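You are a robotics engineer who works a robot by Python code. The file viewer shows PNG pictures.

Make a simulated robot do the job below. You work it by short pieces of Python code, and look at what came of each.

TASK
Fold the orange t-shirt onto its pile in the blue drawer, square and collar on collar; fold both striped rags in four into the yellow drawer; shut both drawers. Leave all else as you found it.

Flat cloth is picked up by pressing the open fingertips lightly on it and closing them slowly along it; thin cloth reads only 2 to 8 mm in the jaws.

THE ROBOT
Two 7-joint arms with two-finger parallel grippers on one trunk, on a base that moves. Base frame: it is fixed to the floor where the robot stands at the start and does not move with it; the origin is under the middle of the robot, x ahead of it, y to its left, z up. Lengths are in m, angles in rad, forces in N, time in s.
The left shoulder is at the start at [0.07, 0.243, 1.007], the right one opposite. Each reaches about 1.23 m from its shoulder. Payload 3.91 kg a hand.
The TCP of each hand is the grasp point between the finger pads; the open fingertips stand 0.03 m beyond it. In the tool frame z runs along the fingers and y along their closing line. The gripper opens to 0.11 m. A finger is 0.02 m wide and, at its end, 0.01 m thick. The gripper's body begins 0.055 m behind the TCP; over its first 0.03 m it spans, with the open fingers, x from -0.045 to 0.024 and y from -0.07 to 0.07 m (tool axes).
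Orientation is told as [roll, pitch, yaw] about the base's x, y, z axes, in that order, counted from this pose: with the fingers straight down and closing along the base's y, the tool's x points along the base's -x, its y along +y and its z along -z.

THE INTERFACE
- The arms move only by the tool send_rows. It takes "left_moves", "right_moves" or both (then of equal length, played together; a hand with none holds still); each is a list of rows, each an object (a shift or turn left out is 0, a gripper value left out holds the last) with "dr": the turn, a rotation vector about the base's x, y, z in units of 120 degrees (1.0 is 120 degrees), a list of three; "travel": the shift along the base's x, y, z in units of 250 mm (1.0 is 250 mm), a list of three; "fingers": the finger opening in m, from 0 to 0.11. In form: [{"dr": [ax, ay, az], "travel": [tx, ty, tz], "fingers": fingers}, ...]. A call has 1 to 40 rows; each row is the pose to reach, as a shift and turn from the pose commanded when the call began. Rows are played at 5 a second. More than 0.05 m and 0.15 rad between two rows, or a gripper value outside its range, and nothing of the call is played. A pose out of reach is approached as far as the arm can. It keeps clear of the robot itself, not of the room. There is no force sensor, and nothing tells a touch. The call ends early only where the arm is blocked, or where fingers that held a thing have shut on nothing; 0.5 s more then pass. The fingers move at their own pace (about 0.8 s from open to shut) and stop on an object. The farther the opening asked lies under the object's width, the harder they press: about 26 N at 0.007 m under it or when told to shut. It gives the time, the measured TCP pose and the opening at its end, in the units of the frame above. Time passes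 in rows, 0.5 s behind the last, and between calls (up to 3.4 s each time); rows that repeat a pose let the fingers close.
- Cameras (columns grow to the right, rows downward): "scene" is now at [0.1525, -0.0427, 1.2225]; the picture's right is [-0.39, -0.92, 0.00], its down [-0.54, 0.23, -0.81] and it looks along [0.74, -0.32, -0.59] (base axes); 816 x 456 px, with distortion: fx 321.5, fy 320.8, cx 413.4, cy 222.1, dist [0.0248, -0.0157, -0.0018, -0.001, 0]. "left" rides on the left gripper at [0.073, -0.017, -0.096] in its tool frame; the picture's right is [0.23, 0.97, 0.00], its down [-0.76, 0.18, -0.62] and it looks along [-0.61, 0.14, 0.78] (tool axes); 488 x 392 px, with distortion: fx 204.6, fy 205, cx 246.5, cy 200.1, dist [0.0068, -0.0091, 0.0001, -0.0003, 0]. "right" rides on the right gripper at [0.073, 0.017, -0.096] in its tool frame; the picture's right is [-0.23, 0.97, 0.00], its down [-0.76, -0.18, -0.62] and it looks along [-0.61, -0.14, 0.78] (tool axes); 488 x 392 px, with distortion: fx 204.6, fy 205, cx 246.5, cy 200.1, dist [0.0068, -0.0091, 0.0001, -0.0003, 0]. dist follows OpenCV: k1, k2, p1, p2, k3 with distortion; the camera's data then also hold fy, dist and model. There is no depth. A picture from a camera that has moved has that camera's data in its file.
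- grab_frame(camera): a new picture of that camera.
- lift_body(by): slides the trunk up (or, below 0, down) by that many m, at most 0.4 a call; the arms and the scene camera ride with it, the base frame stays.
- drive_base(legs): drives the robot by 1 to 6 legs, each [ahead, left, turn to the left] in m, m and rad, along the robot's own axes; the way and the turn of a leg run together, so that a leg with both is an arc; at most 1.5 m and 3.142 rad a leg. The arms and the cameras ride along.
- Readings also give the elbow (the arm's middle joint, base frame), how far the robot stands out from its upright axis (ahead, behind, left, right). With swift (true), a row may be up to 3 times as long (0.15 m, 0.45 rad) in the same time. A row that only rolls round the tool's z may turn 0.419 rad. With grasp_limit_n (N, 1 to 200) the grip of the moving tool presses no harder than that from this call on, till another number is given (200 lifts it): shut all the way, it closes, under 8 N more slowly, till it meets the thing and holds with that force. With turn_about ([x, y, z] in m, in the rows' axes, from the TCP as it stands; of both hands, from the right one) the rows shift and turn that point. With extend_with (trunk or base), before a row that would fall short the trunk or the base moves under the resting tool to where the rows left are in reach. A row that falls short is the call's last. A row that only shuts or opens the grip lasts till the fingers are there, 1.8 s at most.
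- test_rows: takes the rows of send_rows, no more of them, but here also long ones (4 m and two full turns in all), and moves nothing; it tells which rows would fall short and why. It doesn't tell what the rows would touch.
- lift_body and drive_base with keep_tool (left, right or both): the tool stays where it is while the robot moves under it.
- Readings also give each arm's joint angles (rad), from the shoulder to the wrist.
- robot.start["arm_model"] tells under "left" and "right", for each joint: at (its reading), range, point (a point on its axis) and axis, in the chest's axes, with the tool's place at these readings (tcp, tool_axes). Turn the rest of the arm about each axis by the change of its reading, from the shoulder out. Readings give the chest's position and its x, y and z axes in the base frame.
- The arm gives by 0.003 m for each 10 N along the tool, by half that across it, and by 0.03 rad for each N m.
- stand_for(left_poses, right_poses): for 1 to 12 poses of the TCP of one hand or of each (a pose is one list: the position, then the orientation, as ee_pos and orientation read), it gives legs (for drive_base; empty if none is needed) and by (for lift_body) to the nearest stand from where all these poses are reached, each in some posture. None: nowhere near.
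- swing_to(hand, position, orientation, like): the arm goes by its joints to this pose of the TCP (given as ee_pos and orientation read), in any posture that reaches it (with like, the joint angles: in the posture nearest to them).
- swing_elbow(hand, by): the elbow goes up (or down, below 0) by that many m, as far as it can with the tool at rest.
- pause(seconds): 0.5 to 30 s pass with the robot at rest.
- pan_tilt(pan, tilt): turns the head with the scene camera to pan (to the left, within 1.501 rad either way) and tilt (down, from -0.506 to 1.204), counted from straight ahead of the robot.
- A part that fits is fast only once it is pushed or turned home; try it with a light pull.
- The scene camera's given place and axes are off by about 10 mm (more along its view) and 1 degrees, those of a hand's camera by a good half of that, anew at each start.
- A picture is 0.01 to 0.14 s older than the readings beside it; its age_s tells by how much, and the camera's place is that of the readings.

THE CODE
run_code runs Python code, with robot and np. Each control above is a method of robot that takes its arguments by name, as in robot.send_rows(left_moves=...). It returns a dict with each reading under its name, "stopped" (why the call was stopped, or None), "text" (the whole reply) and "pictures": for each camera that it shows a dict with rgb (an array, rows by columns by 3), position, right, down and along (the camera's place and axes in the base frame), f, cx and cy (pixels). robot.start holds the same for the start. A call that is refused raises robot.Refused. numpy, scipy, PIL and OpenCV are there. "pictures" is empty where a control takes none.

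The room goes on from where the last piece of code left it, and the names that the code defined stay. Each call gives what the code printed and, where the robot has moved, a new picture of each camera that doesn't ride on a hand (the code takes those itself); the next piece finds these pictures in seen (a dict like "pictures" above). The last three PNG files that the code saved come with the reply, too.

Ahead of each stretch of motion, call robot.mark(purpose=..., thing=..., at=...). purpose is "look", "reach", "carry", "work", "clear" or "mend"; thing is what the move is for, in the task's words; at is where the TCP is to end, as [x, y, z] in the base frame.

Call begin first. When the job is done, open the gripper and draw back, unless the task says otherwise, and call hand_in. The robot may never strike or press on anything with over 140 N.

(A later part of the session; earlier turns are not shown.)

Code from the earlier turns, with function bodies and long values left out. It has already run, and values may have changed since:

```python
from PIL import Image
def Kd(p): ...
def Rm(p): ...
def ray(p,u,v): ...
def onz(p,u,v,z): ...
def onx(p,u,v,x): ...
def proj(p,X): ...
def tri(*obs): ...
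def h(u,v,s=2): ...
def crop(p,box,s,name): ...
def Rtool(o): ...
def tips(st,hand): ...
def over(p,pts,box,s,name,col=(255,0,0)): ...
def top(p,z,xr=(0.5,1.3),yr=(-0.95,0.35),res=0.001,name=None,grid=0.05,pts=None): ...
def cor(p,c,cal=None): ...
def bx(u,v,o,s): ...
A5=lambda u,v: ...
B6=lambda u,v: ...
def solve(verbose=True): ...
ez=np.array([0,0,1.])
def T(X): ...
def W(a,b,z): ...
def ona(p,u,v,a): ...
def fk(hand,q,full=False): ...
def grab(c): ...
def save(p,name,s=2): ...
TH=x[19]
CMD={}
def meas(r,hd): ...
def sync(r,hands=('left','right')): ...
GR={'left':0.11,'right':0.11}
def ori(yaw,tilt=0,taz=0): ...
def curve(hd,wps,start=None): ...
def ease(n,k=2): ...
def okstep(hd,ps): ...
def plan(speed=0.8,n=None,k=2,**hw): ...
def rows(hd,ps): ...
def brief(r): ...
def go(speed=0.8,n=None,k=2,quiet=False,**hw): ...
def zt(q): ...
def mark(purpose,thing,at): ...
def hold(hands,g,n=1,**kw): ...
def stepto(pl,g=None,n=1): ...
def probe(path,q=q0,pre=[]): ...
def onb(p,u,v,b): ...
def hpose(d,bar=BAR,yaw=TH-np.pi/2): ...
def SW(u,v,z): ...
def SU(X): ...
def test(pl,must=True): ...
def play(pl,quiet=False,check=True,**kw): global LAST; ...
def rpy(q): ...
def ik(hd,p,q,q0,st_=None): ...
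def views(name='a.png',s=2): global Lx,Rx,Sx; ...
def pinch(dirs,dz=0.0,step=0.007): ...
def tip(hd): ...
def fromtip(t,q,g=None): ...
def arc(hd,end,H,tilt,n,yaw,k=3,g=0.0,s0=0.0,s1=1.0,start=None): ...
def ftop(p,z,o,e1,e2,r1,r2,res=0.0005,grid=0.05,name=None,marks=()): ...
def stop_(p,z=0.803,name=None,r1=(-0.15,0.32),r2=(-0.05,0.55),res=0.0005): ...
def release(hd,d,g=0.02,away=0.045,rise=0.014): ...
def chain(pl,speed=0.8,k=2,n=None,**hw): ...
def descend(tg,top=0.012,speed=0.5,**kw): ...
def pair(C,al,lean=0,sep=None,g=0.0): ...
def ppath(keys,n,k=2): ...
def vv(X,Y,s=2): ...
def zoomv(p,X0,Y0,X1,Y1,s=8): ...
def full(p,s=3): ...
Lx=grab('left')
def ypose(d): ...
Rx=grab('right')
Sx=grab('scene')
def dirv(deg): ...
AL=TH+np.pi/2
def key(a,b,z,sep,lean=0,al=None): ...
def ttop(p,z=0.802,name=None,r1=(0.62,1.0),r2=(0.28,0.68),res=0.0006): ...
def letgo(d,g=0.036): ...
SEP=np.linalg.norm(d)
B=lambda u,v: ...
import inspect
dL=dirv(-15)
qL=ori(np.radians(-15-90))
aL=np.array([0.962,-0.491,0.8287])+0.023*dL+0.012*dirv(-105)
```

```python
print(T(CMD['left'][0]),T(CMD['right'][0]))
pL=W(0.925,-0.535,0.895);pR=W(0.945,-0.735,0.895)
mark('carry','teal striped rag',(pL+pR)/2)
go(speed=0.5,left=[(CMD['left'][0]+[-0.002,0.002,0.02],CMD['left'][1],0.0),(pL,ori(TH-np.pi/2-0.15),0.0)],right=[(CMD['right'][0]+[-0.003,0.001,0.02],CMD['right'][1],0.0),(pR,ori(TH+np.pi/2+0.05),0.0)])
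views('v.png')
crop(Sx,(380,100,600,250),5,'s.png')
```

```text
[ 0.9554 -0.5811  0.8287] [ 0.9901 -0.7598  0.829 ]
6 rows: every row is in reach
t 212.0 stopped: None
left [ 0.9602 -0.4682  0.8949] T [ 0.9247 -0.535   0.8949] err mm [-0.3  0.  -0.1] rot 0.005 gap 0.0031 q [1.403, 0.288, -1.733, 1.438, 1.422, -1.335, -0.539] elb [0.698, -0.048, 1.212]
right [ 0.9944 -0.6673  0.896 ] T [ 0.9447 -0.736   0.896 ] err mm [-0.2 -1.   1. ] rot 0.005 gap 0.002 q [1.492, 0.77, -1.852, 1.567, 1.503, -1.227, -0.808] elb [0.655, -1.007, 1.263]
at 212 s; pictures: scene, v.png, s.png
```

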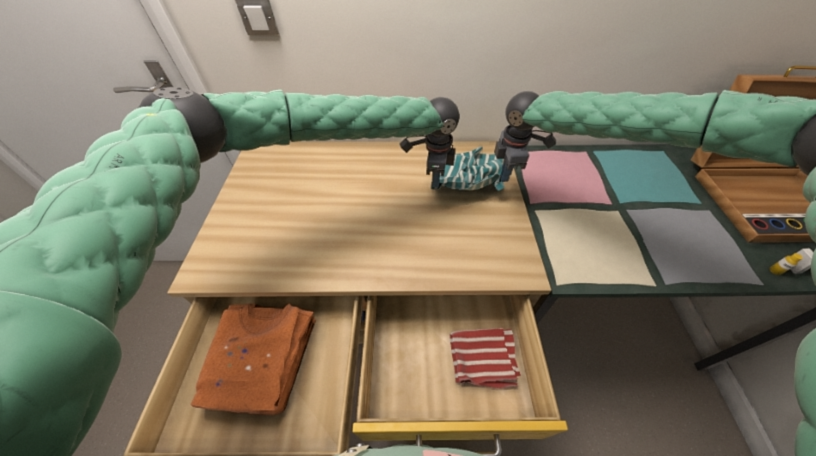

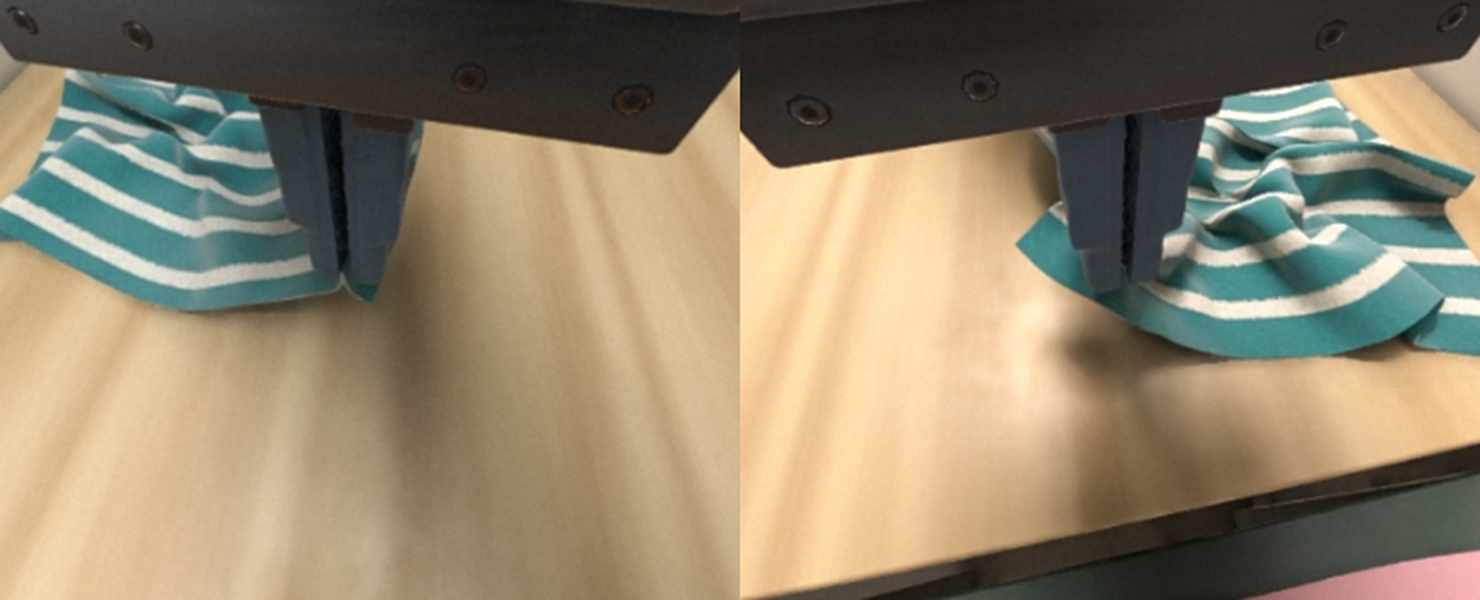

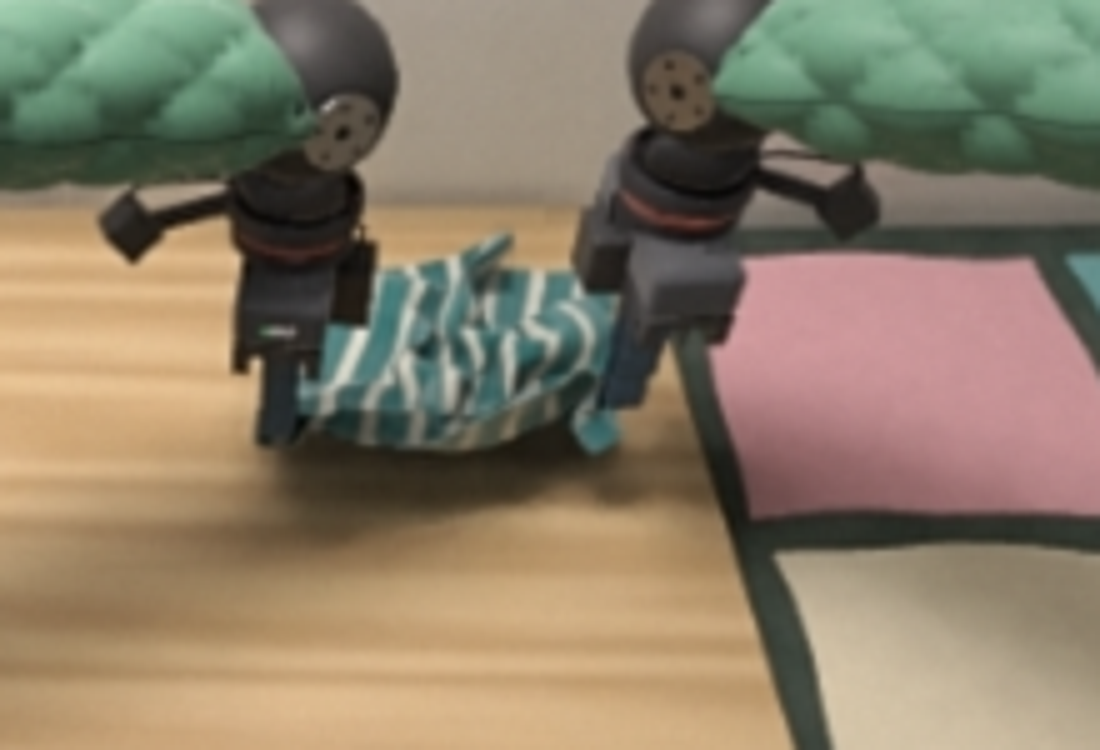

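```python
print(AL,SEP)
qa=ori(TH-np.pi/2);qb=ori(TH+np.pi/2)
mark('carry','teal striped rag',W(0.73,-0.48,1.16))
go(speed=0.6,left=[(W(0.87,-0.48,1.02),ori(TH-np.pi/2-0.07),0.0),(W(0.73,-0.375,1.16),qa,0.0)],right=[(W(0.88,-0.685,1.02),qb,0.0),(W(0.73,-0.585,1.16),qb,0.0)])
views('v.png')
Image.fromarray(Sx['rgb']).resize((1632,912),Image.LANCZOS).save('s.png')
```

```text
1.641621444578086 0.1164302366226231
15 rows: every row is in reach
t 216.1 stopped: None
left [ 0.7548 -0.3218  1.16  ] T [ 0.7301 -0.3744  1.16  ] err mm [0.1 0.6 0. ] rot 0.006 gap 0.0031 q [1.682, 0.721, -1.59, 2.131, 1.658, -1.569, -0.164] elb [0.592, 0.156, 1.352]
right [ 0.769  -0.5323  1.1604] T [ 0.7294 -0.5854  1.1604] err mm [-0.6 -0.4  0.4] rot 0.003 gap 0.002 q [1.798, 0.798, -1.724, 2.155, 1.696, -1.489, -0.23] elb [0.639, -1.019, 1.391]
at 216 s; pictures: scene, v.png, s.png
```

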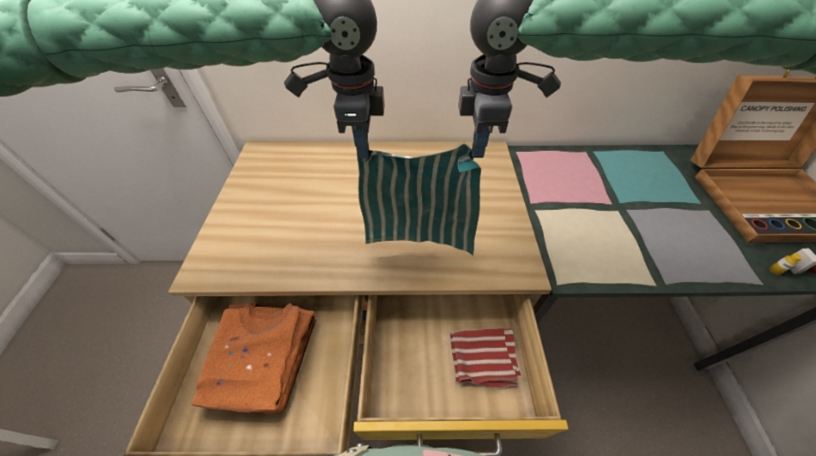

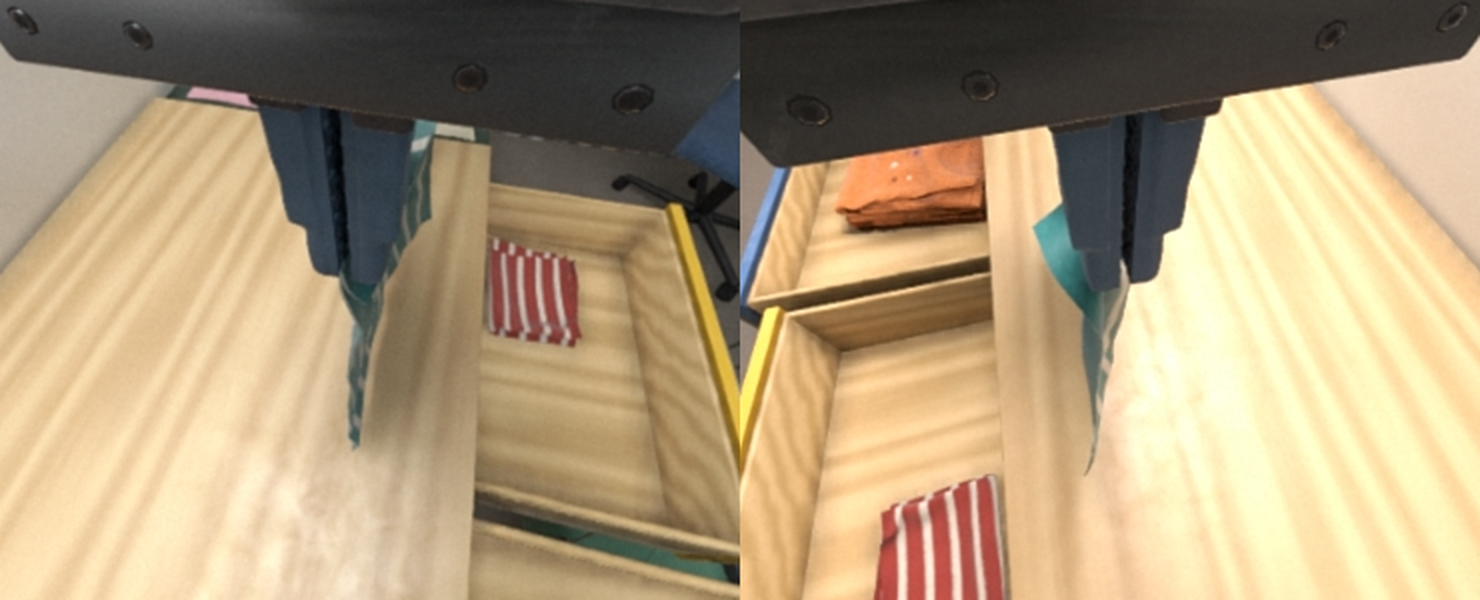

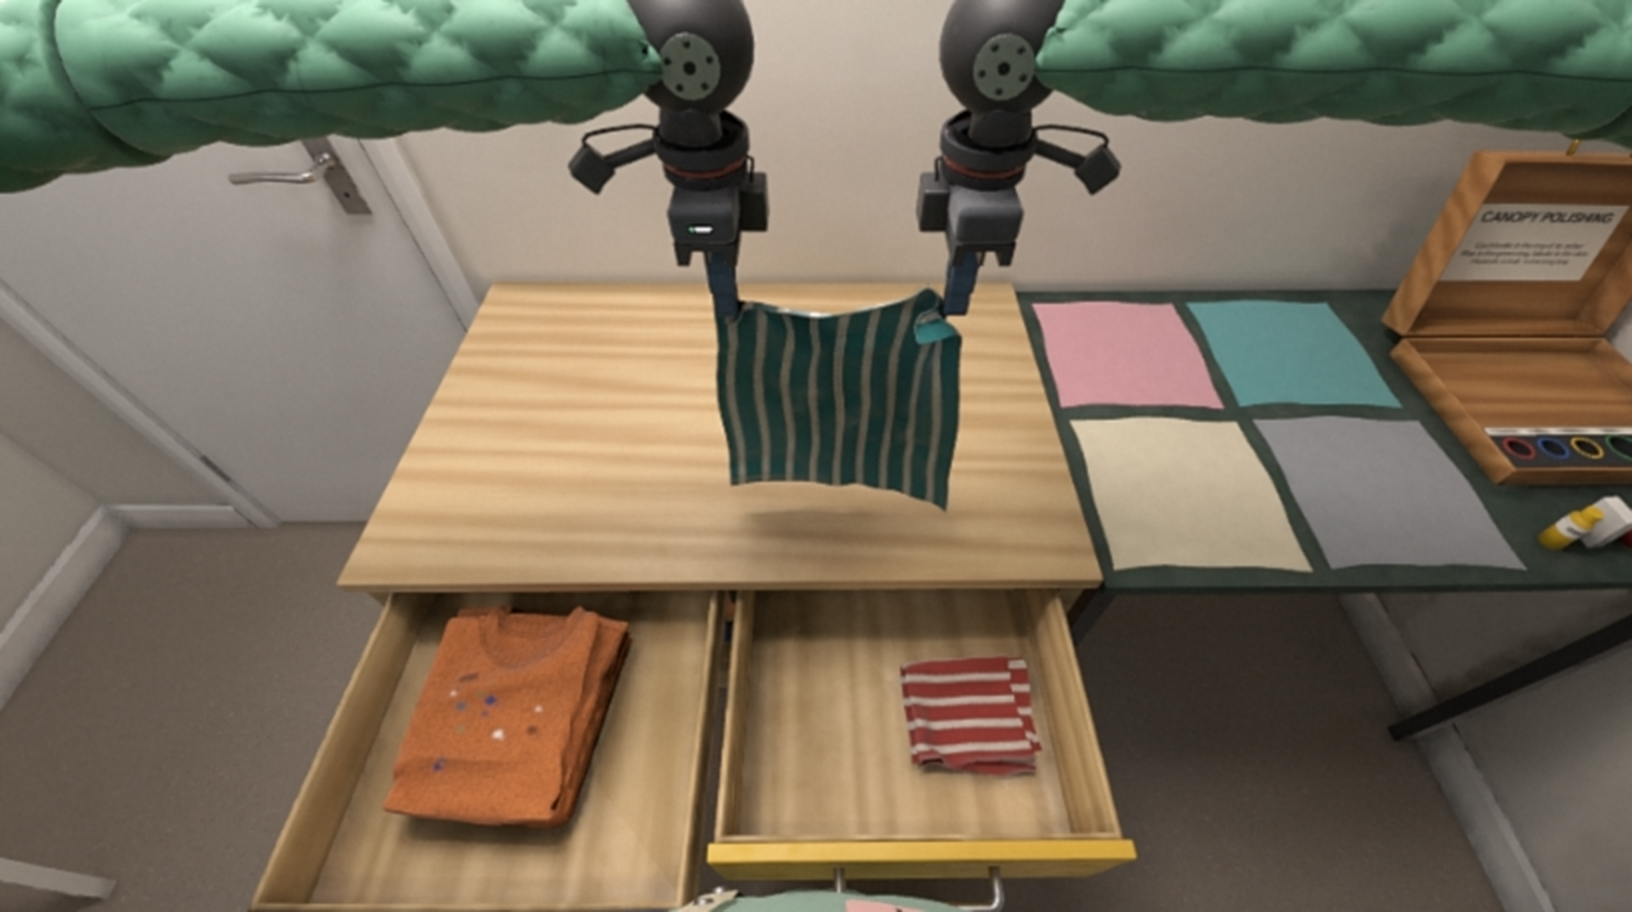

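```python
crop(Sx,(340,125,500,270),8,'s.png')
cl=tri((Sx,732/2,486/2),(Lx,*vv(356,449)[-2:])) if False else None
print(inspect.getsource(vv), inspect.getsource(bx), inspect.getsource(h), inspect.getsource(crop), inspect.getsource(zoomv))
```

```text
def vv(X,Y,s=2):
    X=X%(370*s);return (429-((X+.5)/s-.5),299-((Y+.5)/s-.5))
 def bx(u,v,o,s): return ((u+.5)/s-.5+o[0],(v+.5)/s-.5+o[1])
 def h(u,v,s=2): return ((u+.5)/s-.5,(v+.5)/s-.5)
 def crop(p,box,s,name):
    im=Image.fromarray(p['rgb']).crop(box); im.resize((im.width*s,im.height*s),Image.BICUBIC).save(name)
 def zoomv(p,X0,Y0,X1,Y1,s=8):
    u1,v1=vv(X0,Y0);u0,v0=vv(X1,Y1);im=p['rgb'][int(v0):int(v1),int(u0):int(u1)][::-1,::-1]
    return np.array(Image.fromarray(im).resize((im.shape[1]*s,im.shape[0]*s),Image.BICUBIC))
at 216 s; pictures: s.png
```

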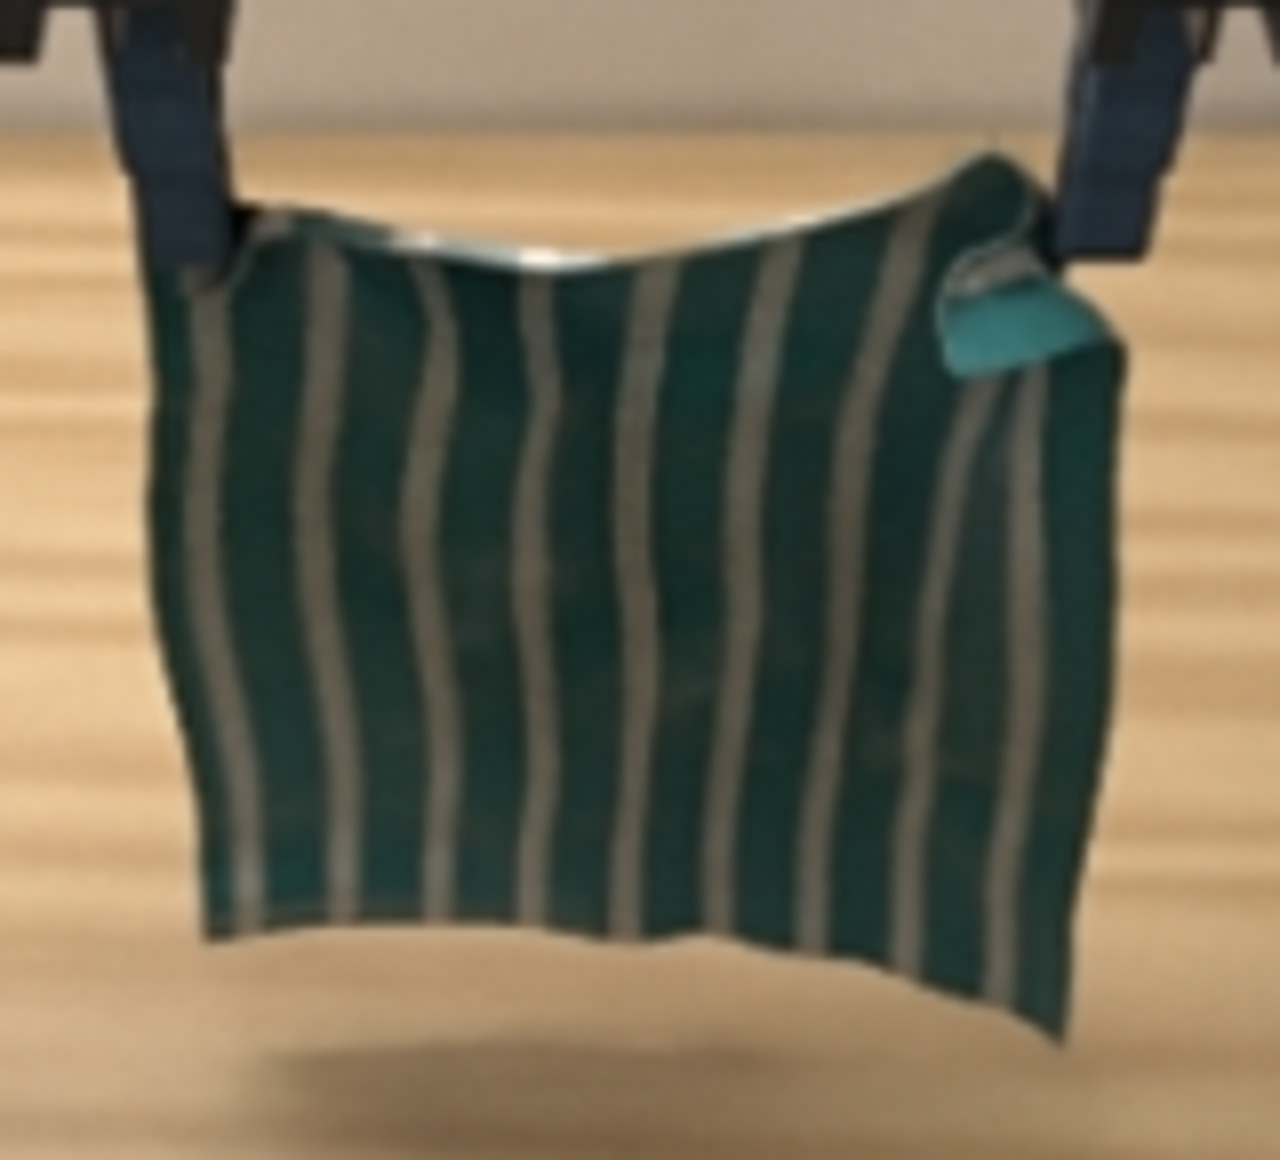

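```python
o=(340,125)
cl=tri((Sx,*bx(205,942,o,8)),(Lx,*vv(357,450)));cr=tri((Sx,*bx(1064,1048,o,8)),(Rx,*vv(1087,476)))
print(T(cl[0]),cl[1],T(cr[0]),cr[1],np.linalg.norm(cl[0]-cr[0]))
ct=tri((Sx,*bx(955,378,o,8)),(Rx,*vv(1034,228)));print(T(ct[0]),ct[1])
print(T(tip('left')),T(tip('right')))
Image.fromarray(np.hstack([zoomv(Lx,280,200,440,470,6),zoomv(Rx,1010,200,1170,470,6)])).save('z.png')
```

```text
[ 0.7274 -0.3479  0.8517] [0.0009, 0.0009] [ 0.6983 -0.6164  0.8336] [0.0008, 0.0008] 0.2705912969775636
[ 0.7015 -0.5511  1.111 ] [0.0005, 0.0005]
[ 0.73  -0.375  1.13 ] [ 0.73  -0.585  1.13 ]
at 216 s; pictures: z.png
```

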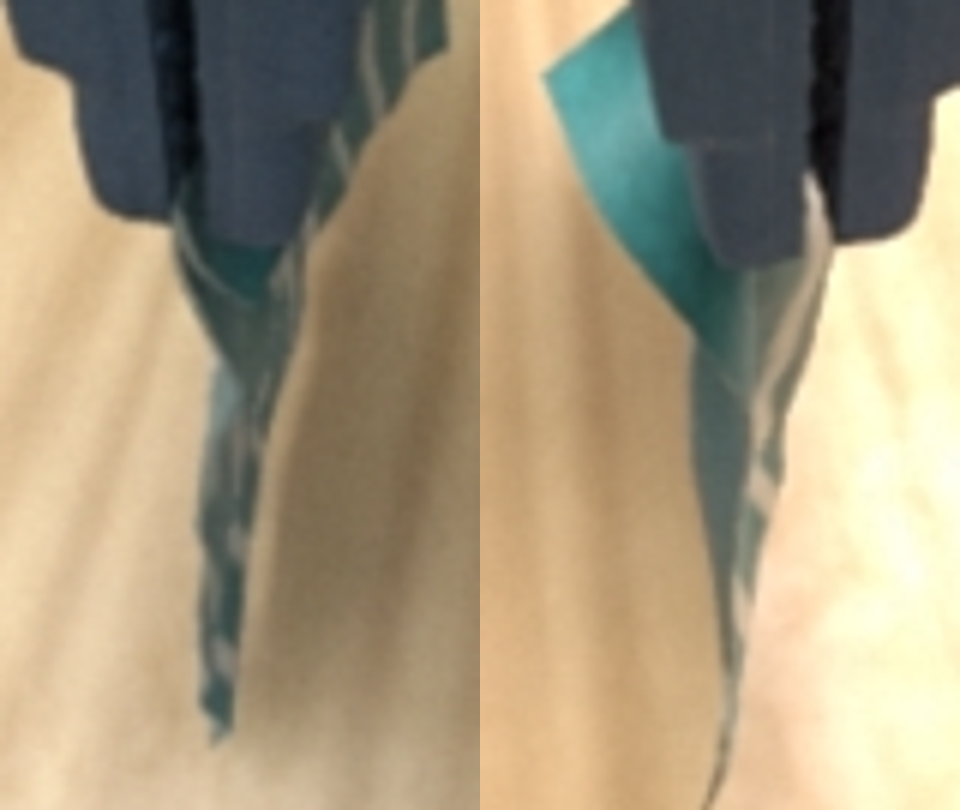

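```python
mark('work','teal striped rag, first fold',W(0.705,-0.48,1.14))
go(speed=0.4,n=5,left=[fromtip(W(0.708,-0.364,1.100),qa,0.0)],right=[fromtip(W(0.708,-0.596,1.116),qb,0.0)])
views('v.png');crop(Sx,(335,135,505,290),8,'s.png')
```

```text
5 rows: every row is in reach
t 217.9 stopped: None
left [ 0.732  -0.3129  1.1303] T [ 0.708  -0.3639  1.1303] err mm [0.  0.1 0.3] rot 0.008 gap 0.0031 q [1.646, 0.75, -1.609, 2.189, 1.611, -1.545, -0.138] elb [0.582, 0.168, 1.335]
right [ 0.7474 -0.5449  1.1463] T [ 0.707  -0.5964  1.1463] err mm [-1.  -0.5  0.3] rot 0.004 gap 0.002 q [1.782, 0.833, -1.731, 2.211, 1.67, -1.48, -0.208] elb [0.629, -1.034, 1.382]
at 218 s; pictures: scene, v.png, s.png
```

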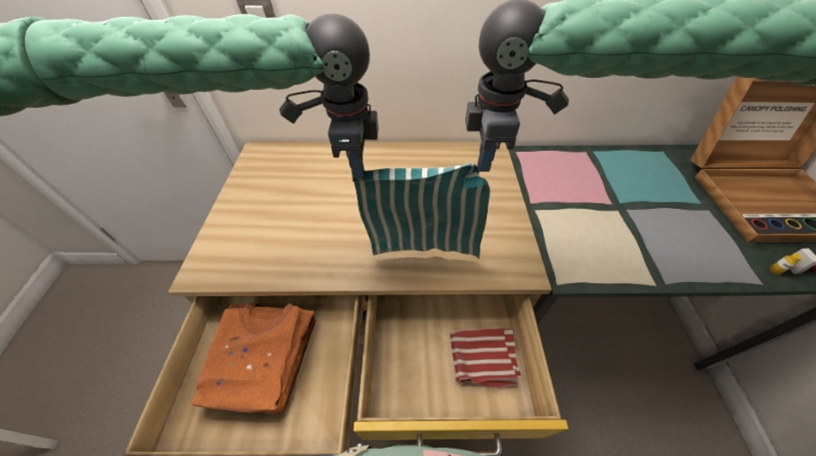

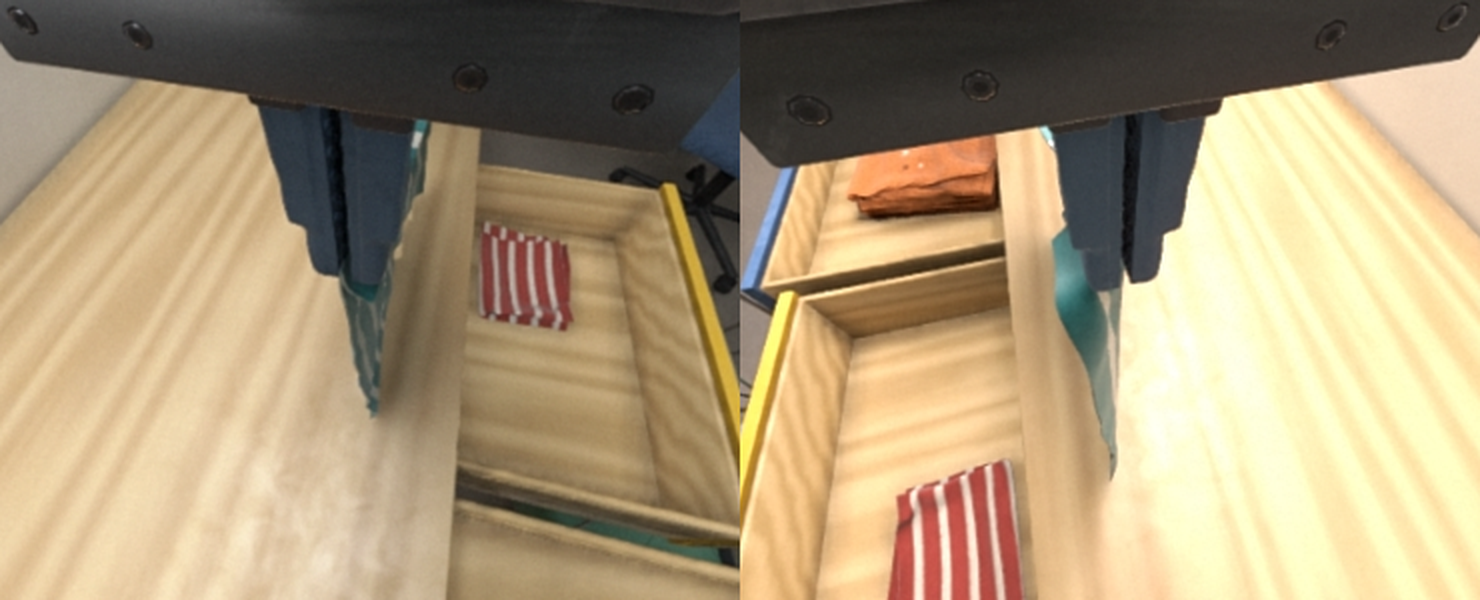

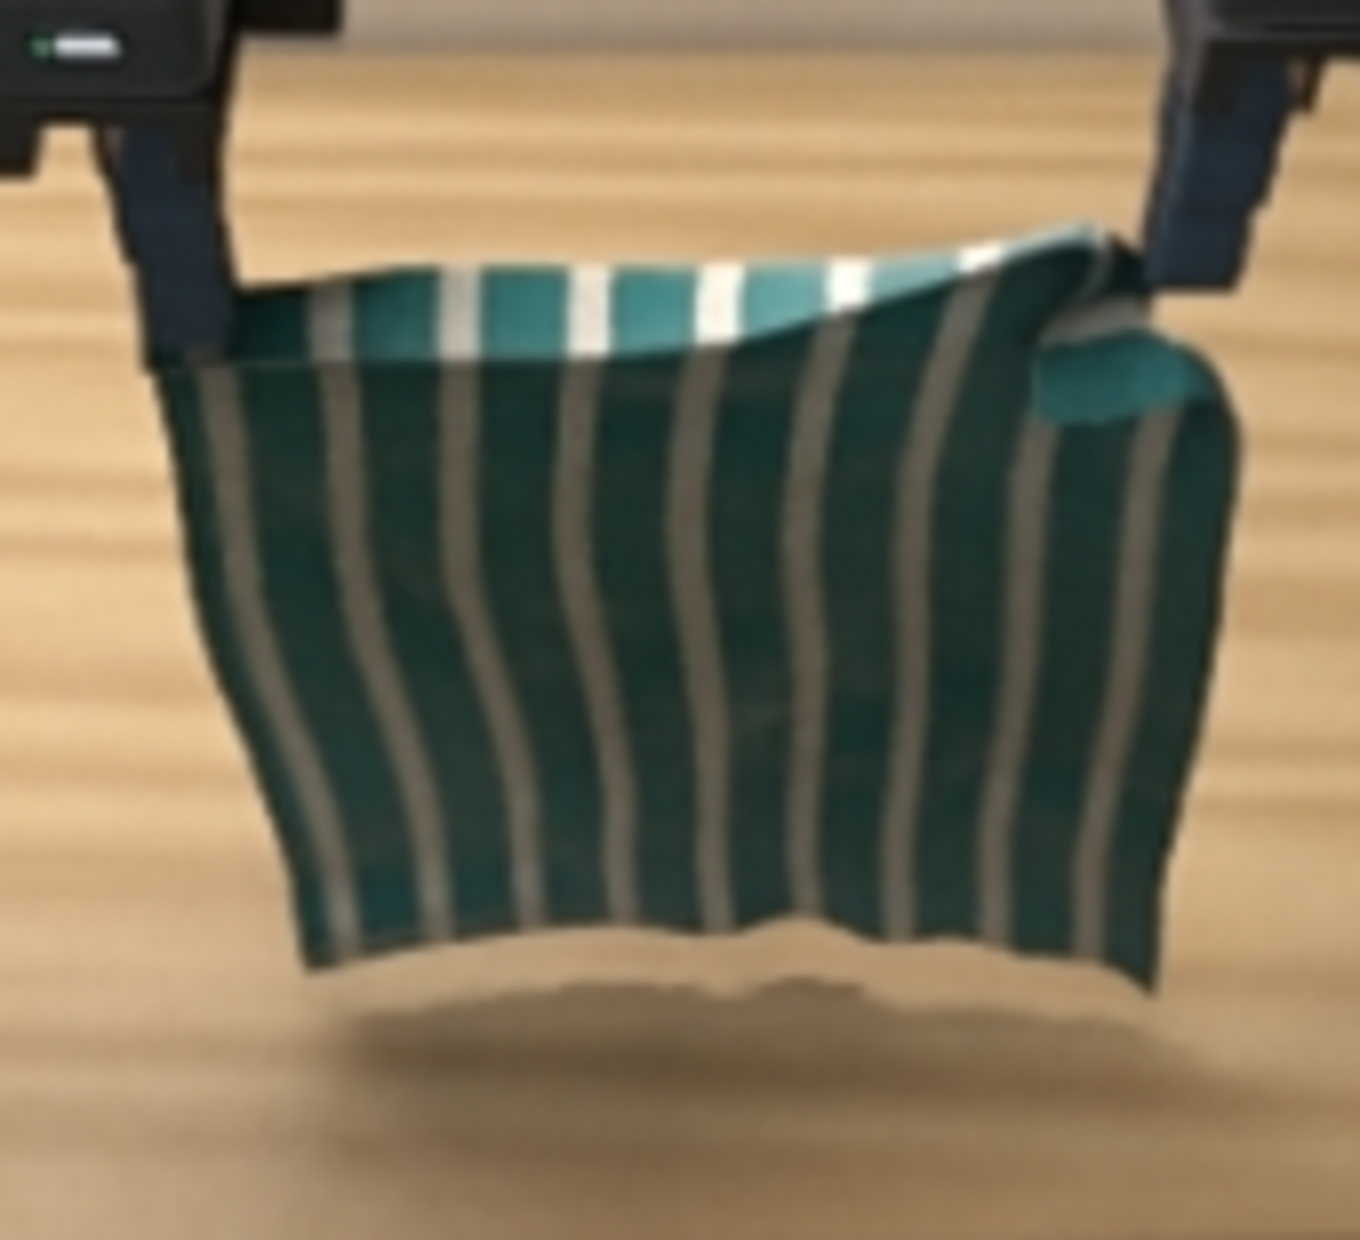

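```python
ks=[key(0.708,-0.48,1.116,0.232),key(0.708,-0.48,1.095,0.230),key(0.75,-0.48,1.078,0.229),key(0.815,-0.48,1.02,0.229),key(0.905,-0.48,0.925,0.229)]
pl=ppath(ks,14)
pl['left']=[(p-ez*0.016,q,g) for p,q,g in pl['left']]
mark('work','teal striped rag, first fold',W(0.905,-0.48,0.95))
play(pl)
views('v.png');ttop(Sx,0.802,'t.png',(0.62,1.0),(0.28,0.68),0.0005);crop(Sx,(335,135,505,290),8,'s.png')
```

```text
14 rows: every row is in reach
t 221.6 stopped: None
left [ 0.9291 -0.3004  0.939 ] T [ 0.9055 -0.3654  0.939 ] err mm [ 0.5  0.1 -0. ] rot 0.007 gap 0.0031 q [1.45, 0.588, -1.717, 1.669, 1.436, -1.36, -0.473] elb [0.633, 0.099, 1.244]
right [ 0.9445 -0.5297  0.9549] T [ 0.9046 -0.5952  0.9549] err mm [-0.3 -0.7 -0.1] rot 0.002 gap 0.002 q [1.562, 0.642, -1.843, 1.698, 1.518, -1.292, -0.508] elb [0.694, -0.949, 1.292]
at 222 s; pictures: scene, v.png, t.png, s.png
```

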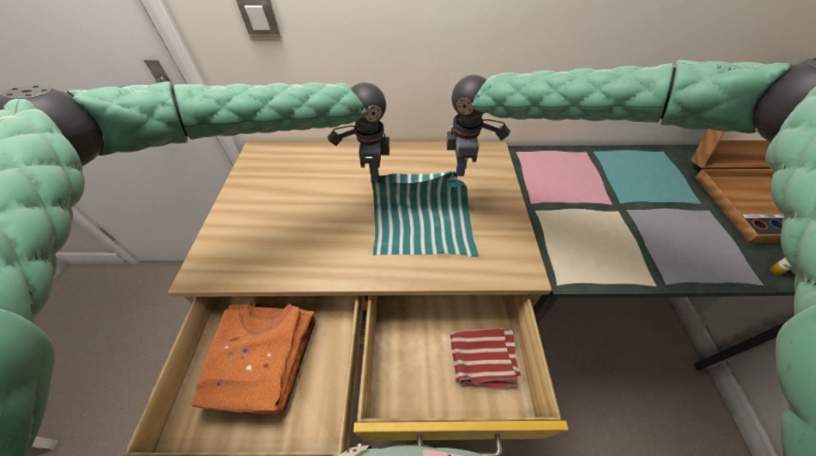

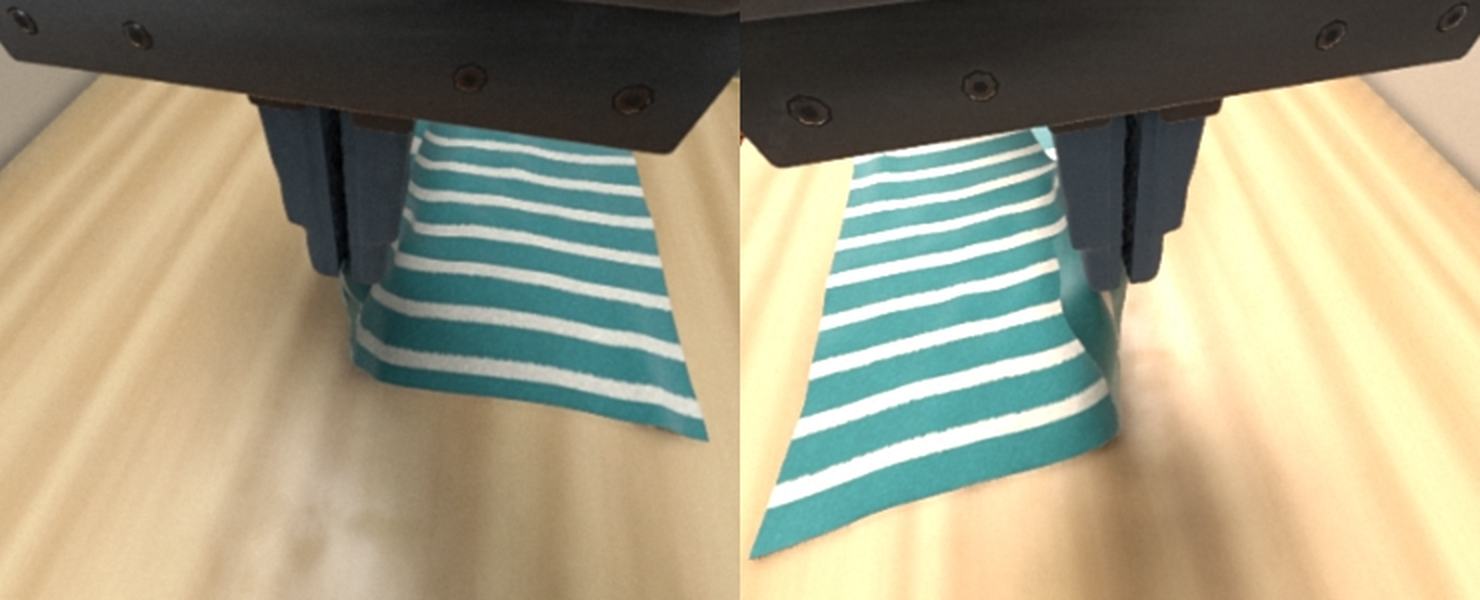

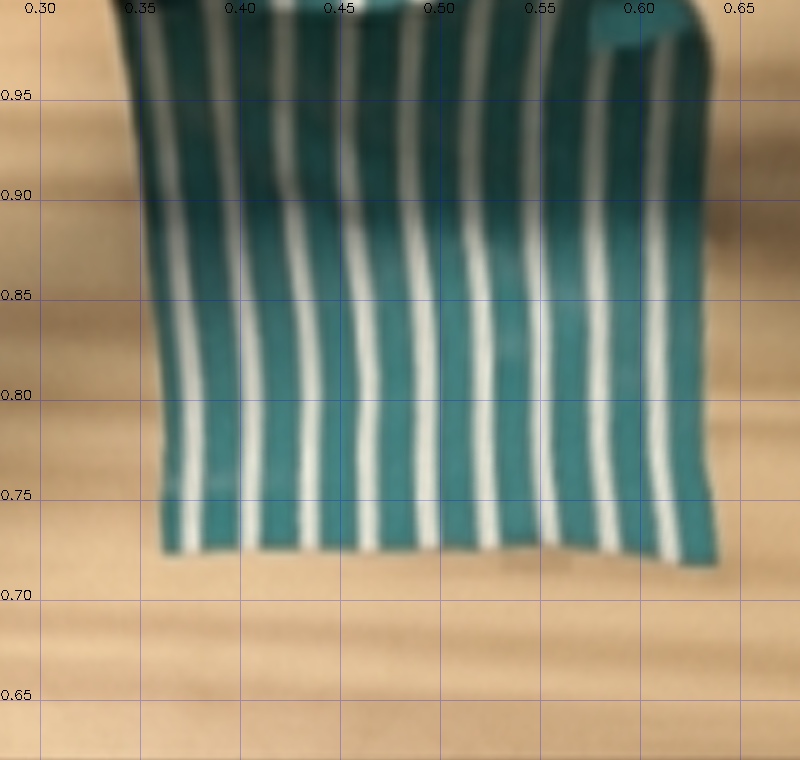

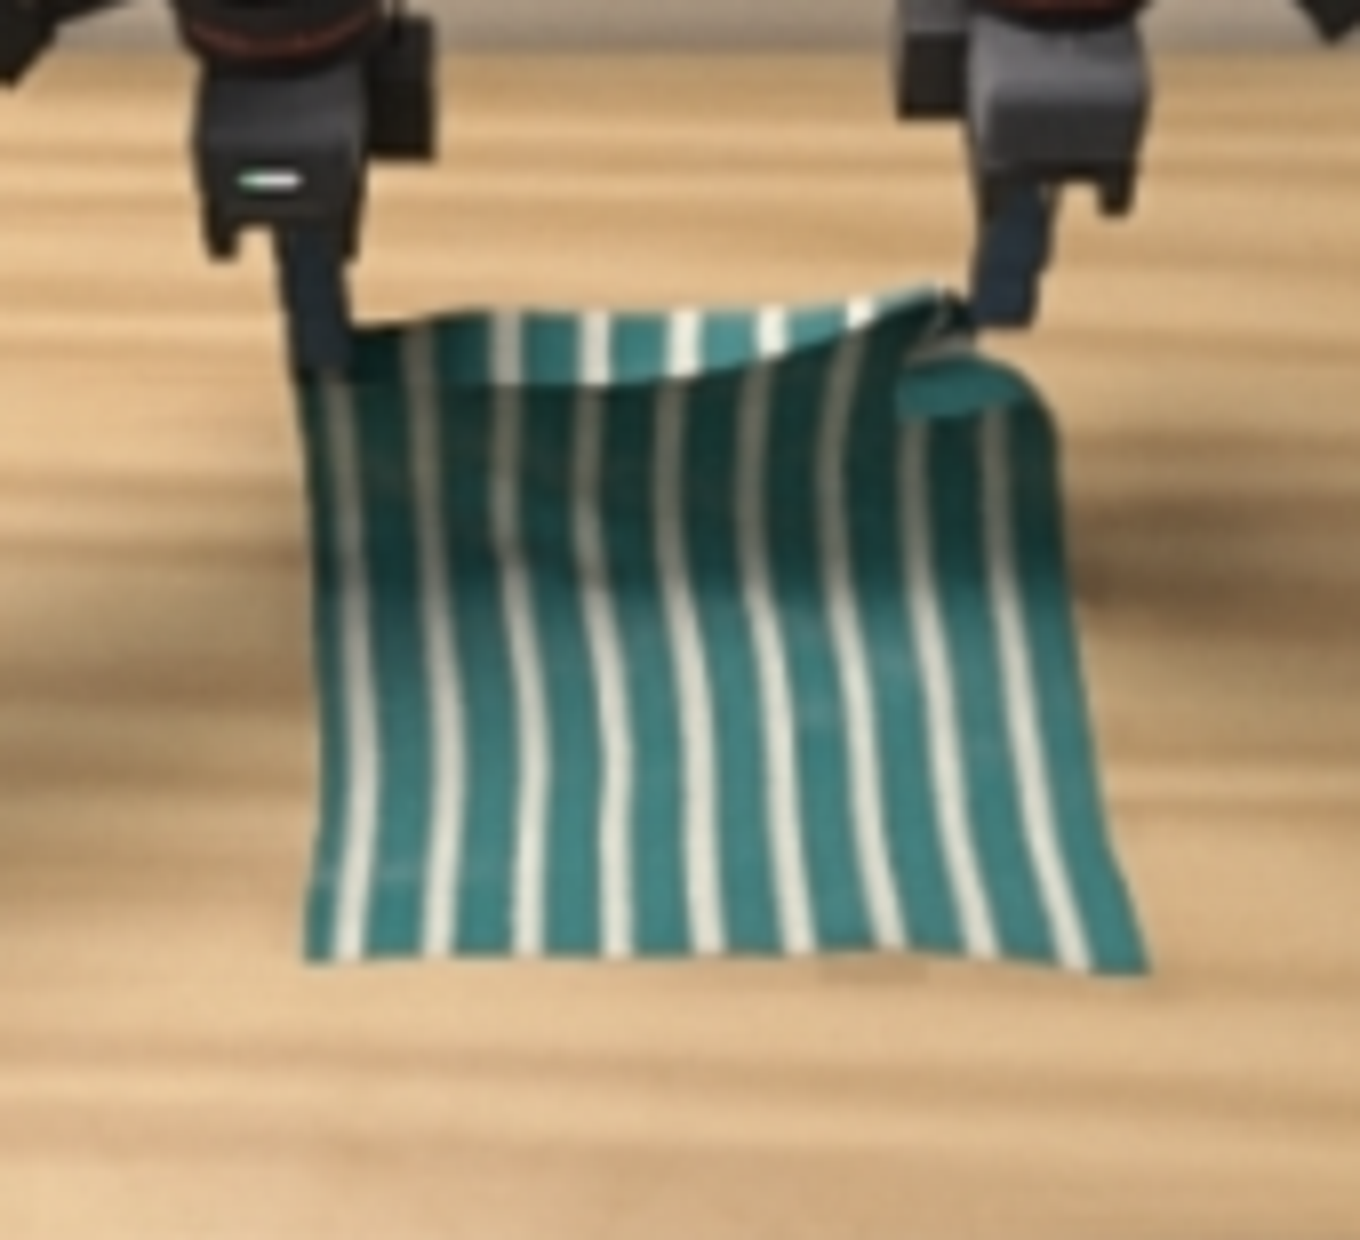

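```python
print(T(onz(Lx,*vv(709,441),0.802)),T(onz(Rx,*vv(749,559),0.802)))
Lw=[(0.86,-0.367,0.912),(0.81,-0.370,0.89),(0.772,-0.372,0.85),(0.757,-0.373,0.824)]
Rw=[(0.855,-0.597,0.926),(0.80,-0.600,0.90),(0.758,-0.602,0.858),(0.743,-0.603,0.830)]
mark('work','teal striped rag, first fold',W(0.75,-0.488,0.857))
go(speed=0.5,left=[fromtip(W(*w),qa,0.0) for w in Lw],right=[fromtip(W(*w),qb,0.0) for w in Rw])
views('v.png');crop(Sx,(345,170,515,290),8,'s.png')
```

```text
[ 0.7256 -0.3615  0.802 ] [ 0.7183 -0.6395  0.802 ]
11 rows: every row is in reach
t 224.6 stopped: None
left [ 0.7812 -0.3179  0.8543] T [ 0.7567 -0.3724  0.8543] err mm [-0.3  0.6  0.3] rot 0.006 gap 0.0031 q [1.342, 0.66, -1.805, 1.948, 1.244, -1.293, -0.218] elb [0.601, 0.13, 1.197]
right [ 0.783  -0.5497  0.8609] T [ 0.7421 -0.6037  0.8609] err mm [-0.8 -0.8  0.9] rot 0.003 gap 0.002 q [1.454, 0.75, -1.939, 2.011, 1.279, -1.206, -0.241] elb [0.658, -1.0, 1.245]
at 225 s; pictures: scene, v.png, s.png
```

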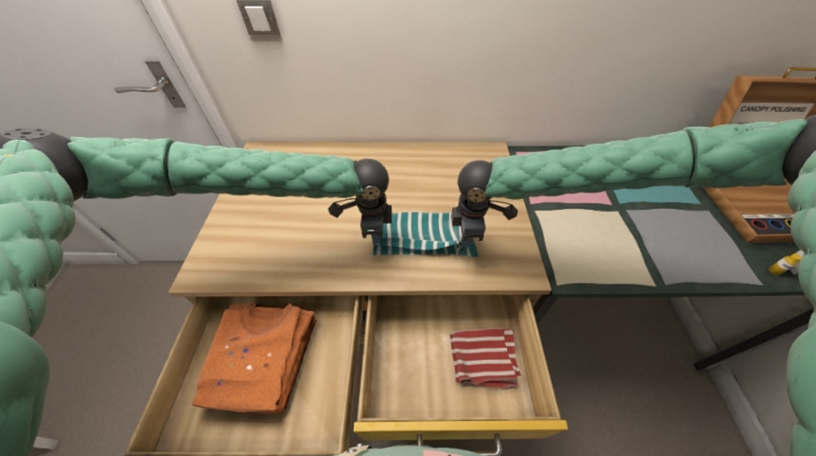

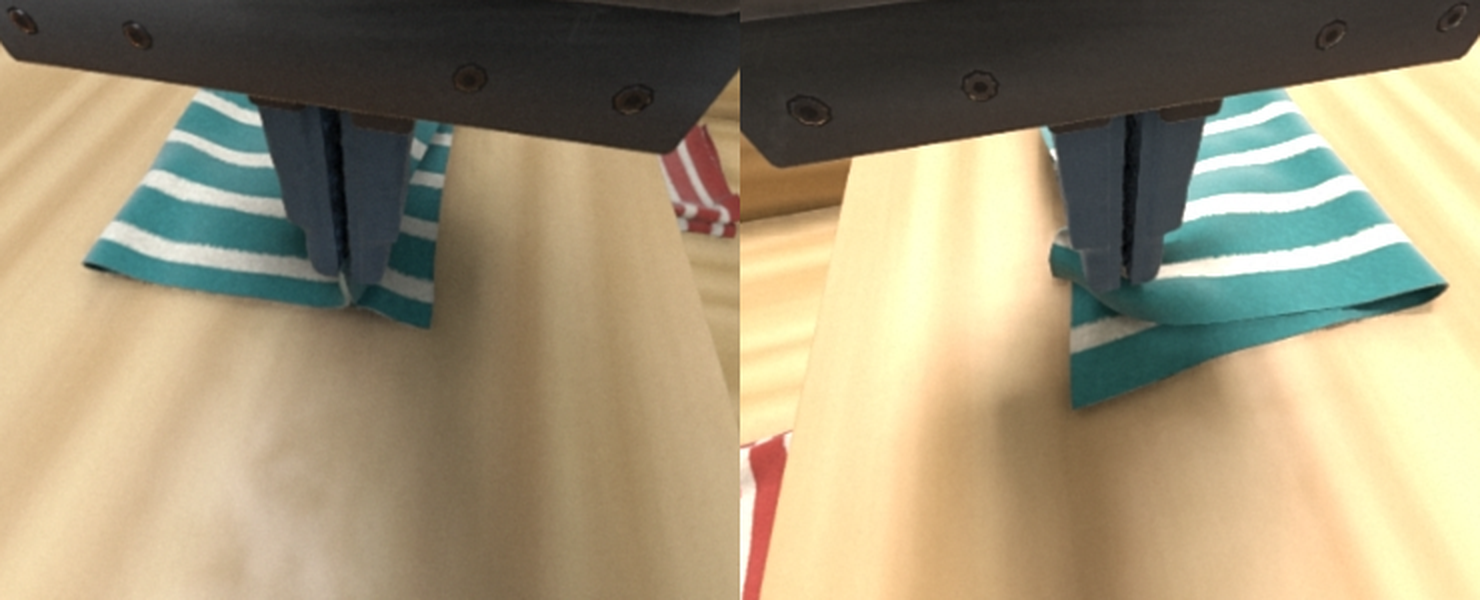

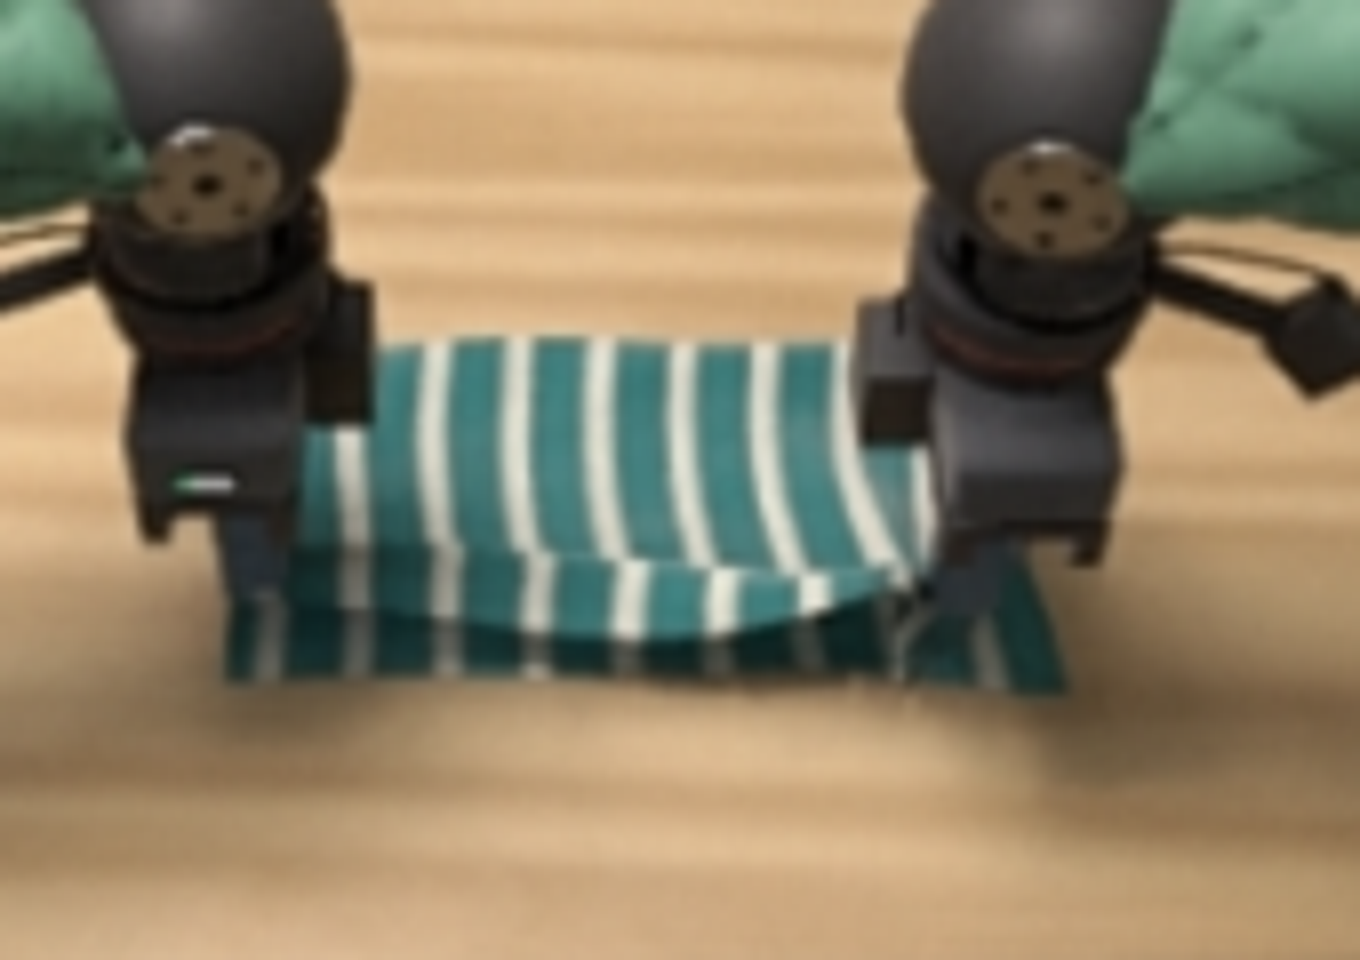

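```python
Image.fromarray(zoomv(Rx,1000,160,1260,420,8)).save('z.png')
crop(Sx,(435,225,495,270),20,'s.png')
print(T(onz(Lx,*vv(431,329),0.802)),T(onz(Rx,*vv(1071,408),0.802)),T(onz(Lx,*vv(83,265),0.804)),T(onz(Rx,*vv(1448,288),0.808)))
print(tri((Sx,*bx(905,700,(345,170),8)),(Rx,*vv(1052,275))))
```

```text
[ 0.7241 -0.3611  0.802 ] [ 0.7171 -0.6391  0.802 ] [ 0.8648 -0.3563  0.804 ] [ 0.8672 -0.6318  0.808 ]
(array([ 0.7573, -0.5332,  0.7985]), [0.0002, 0.0002])
at 225 s; pictures: z.png, s.png
```

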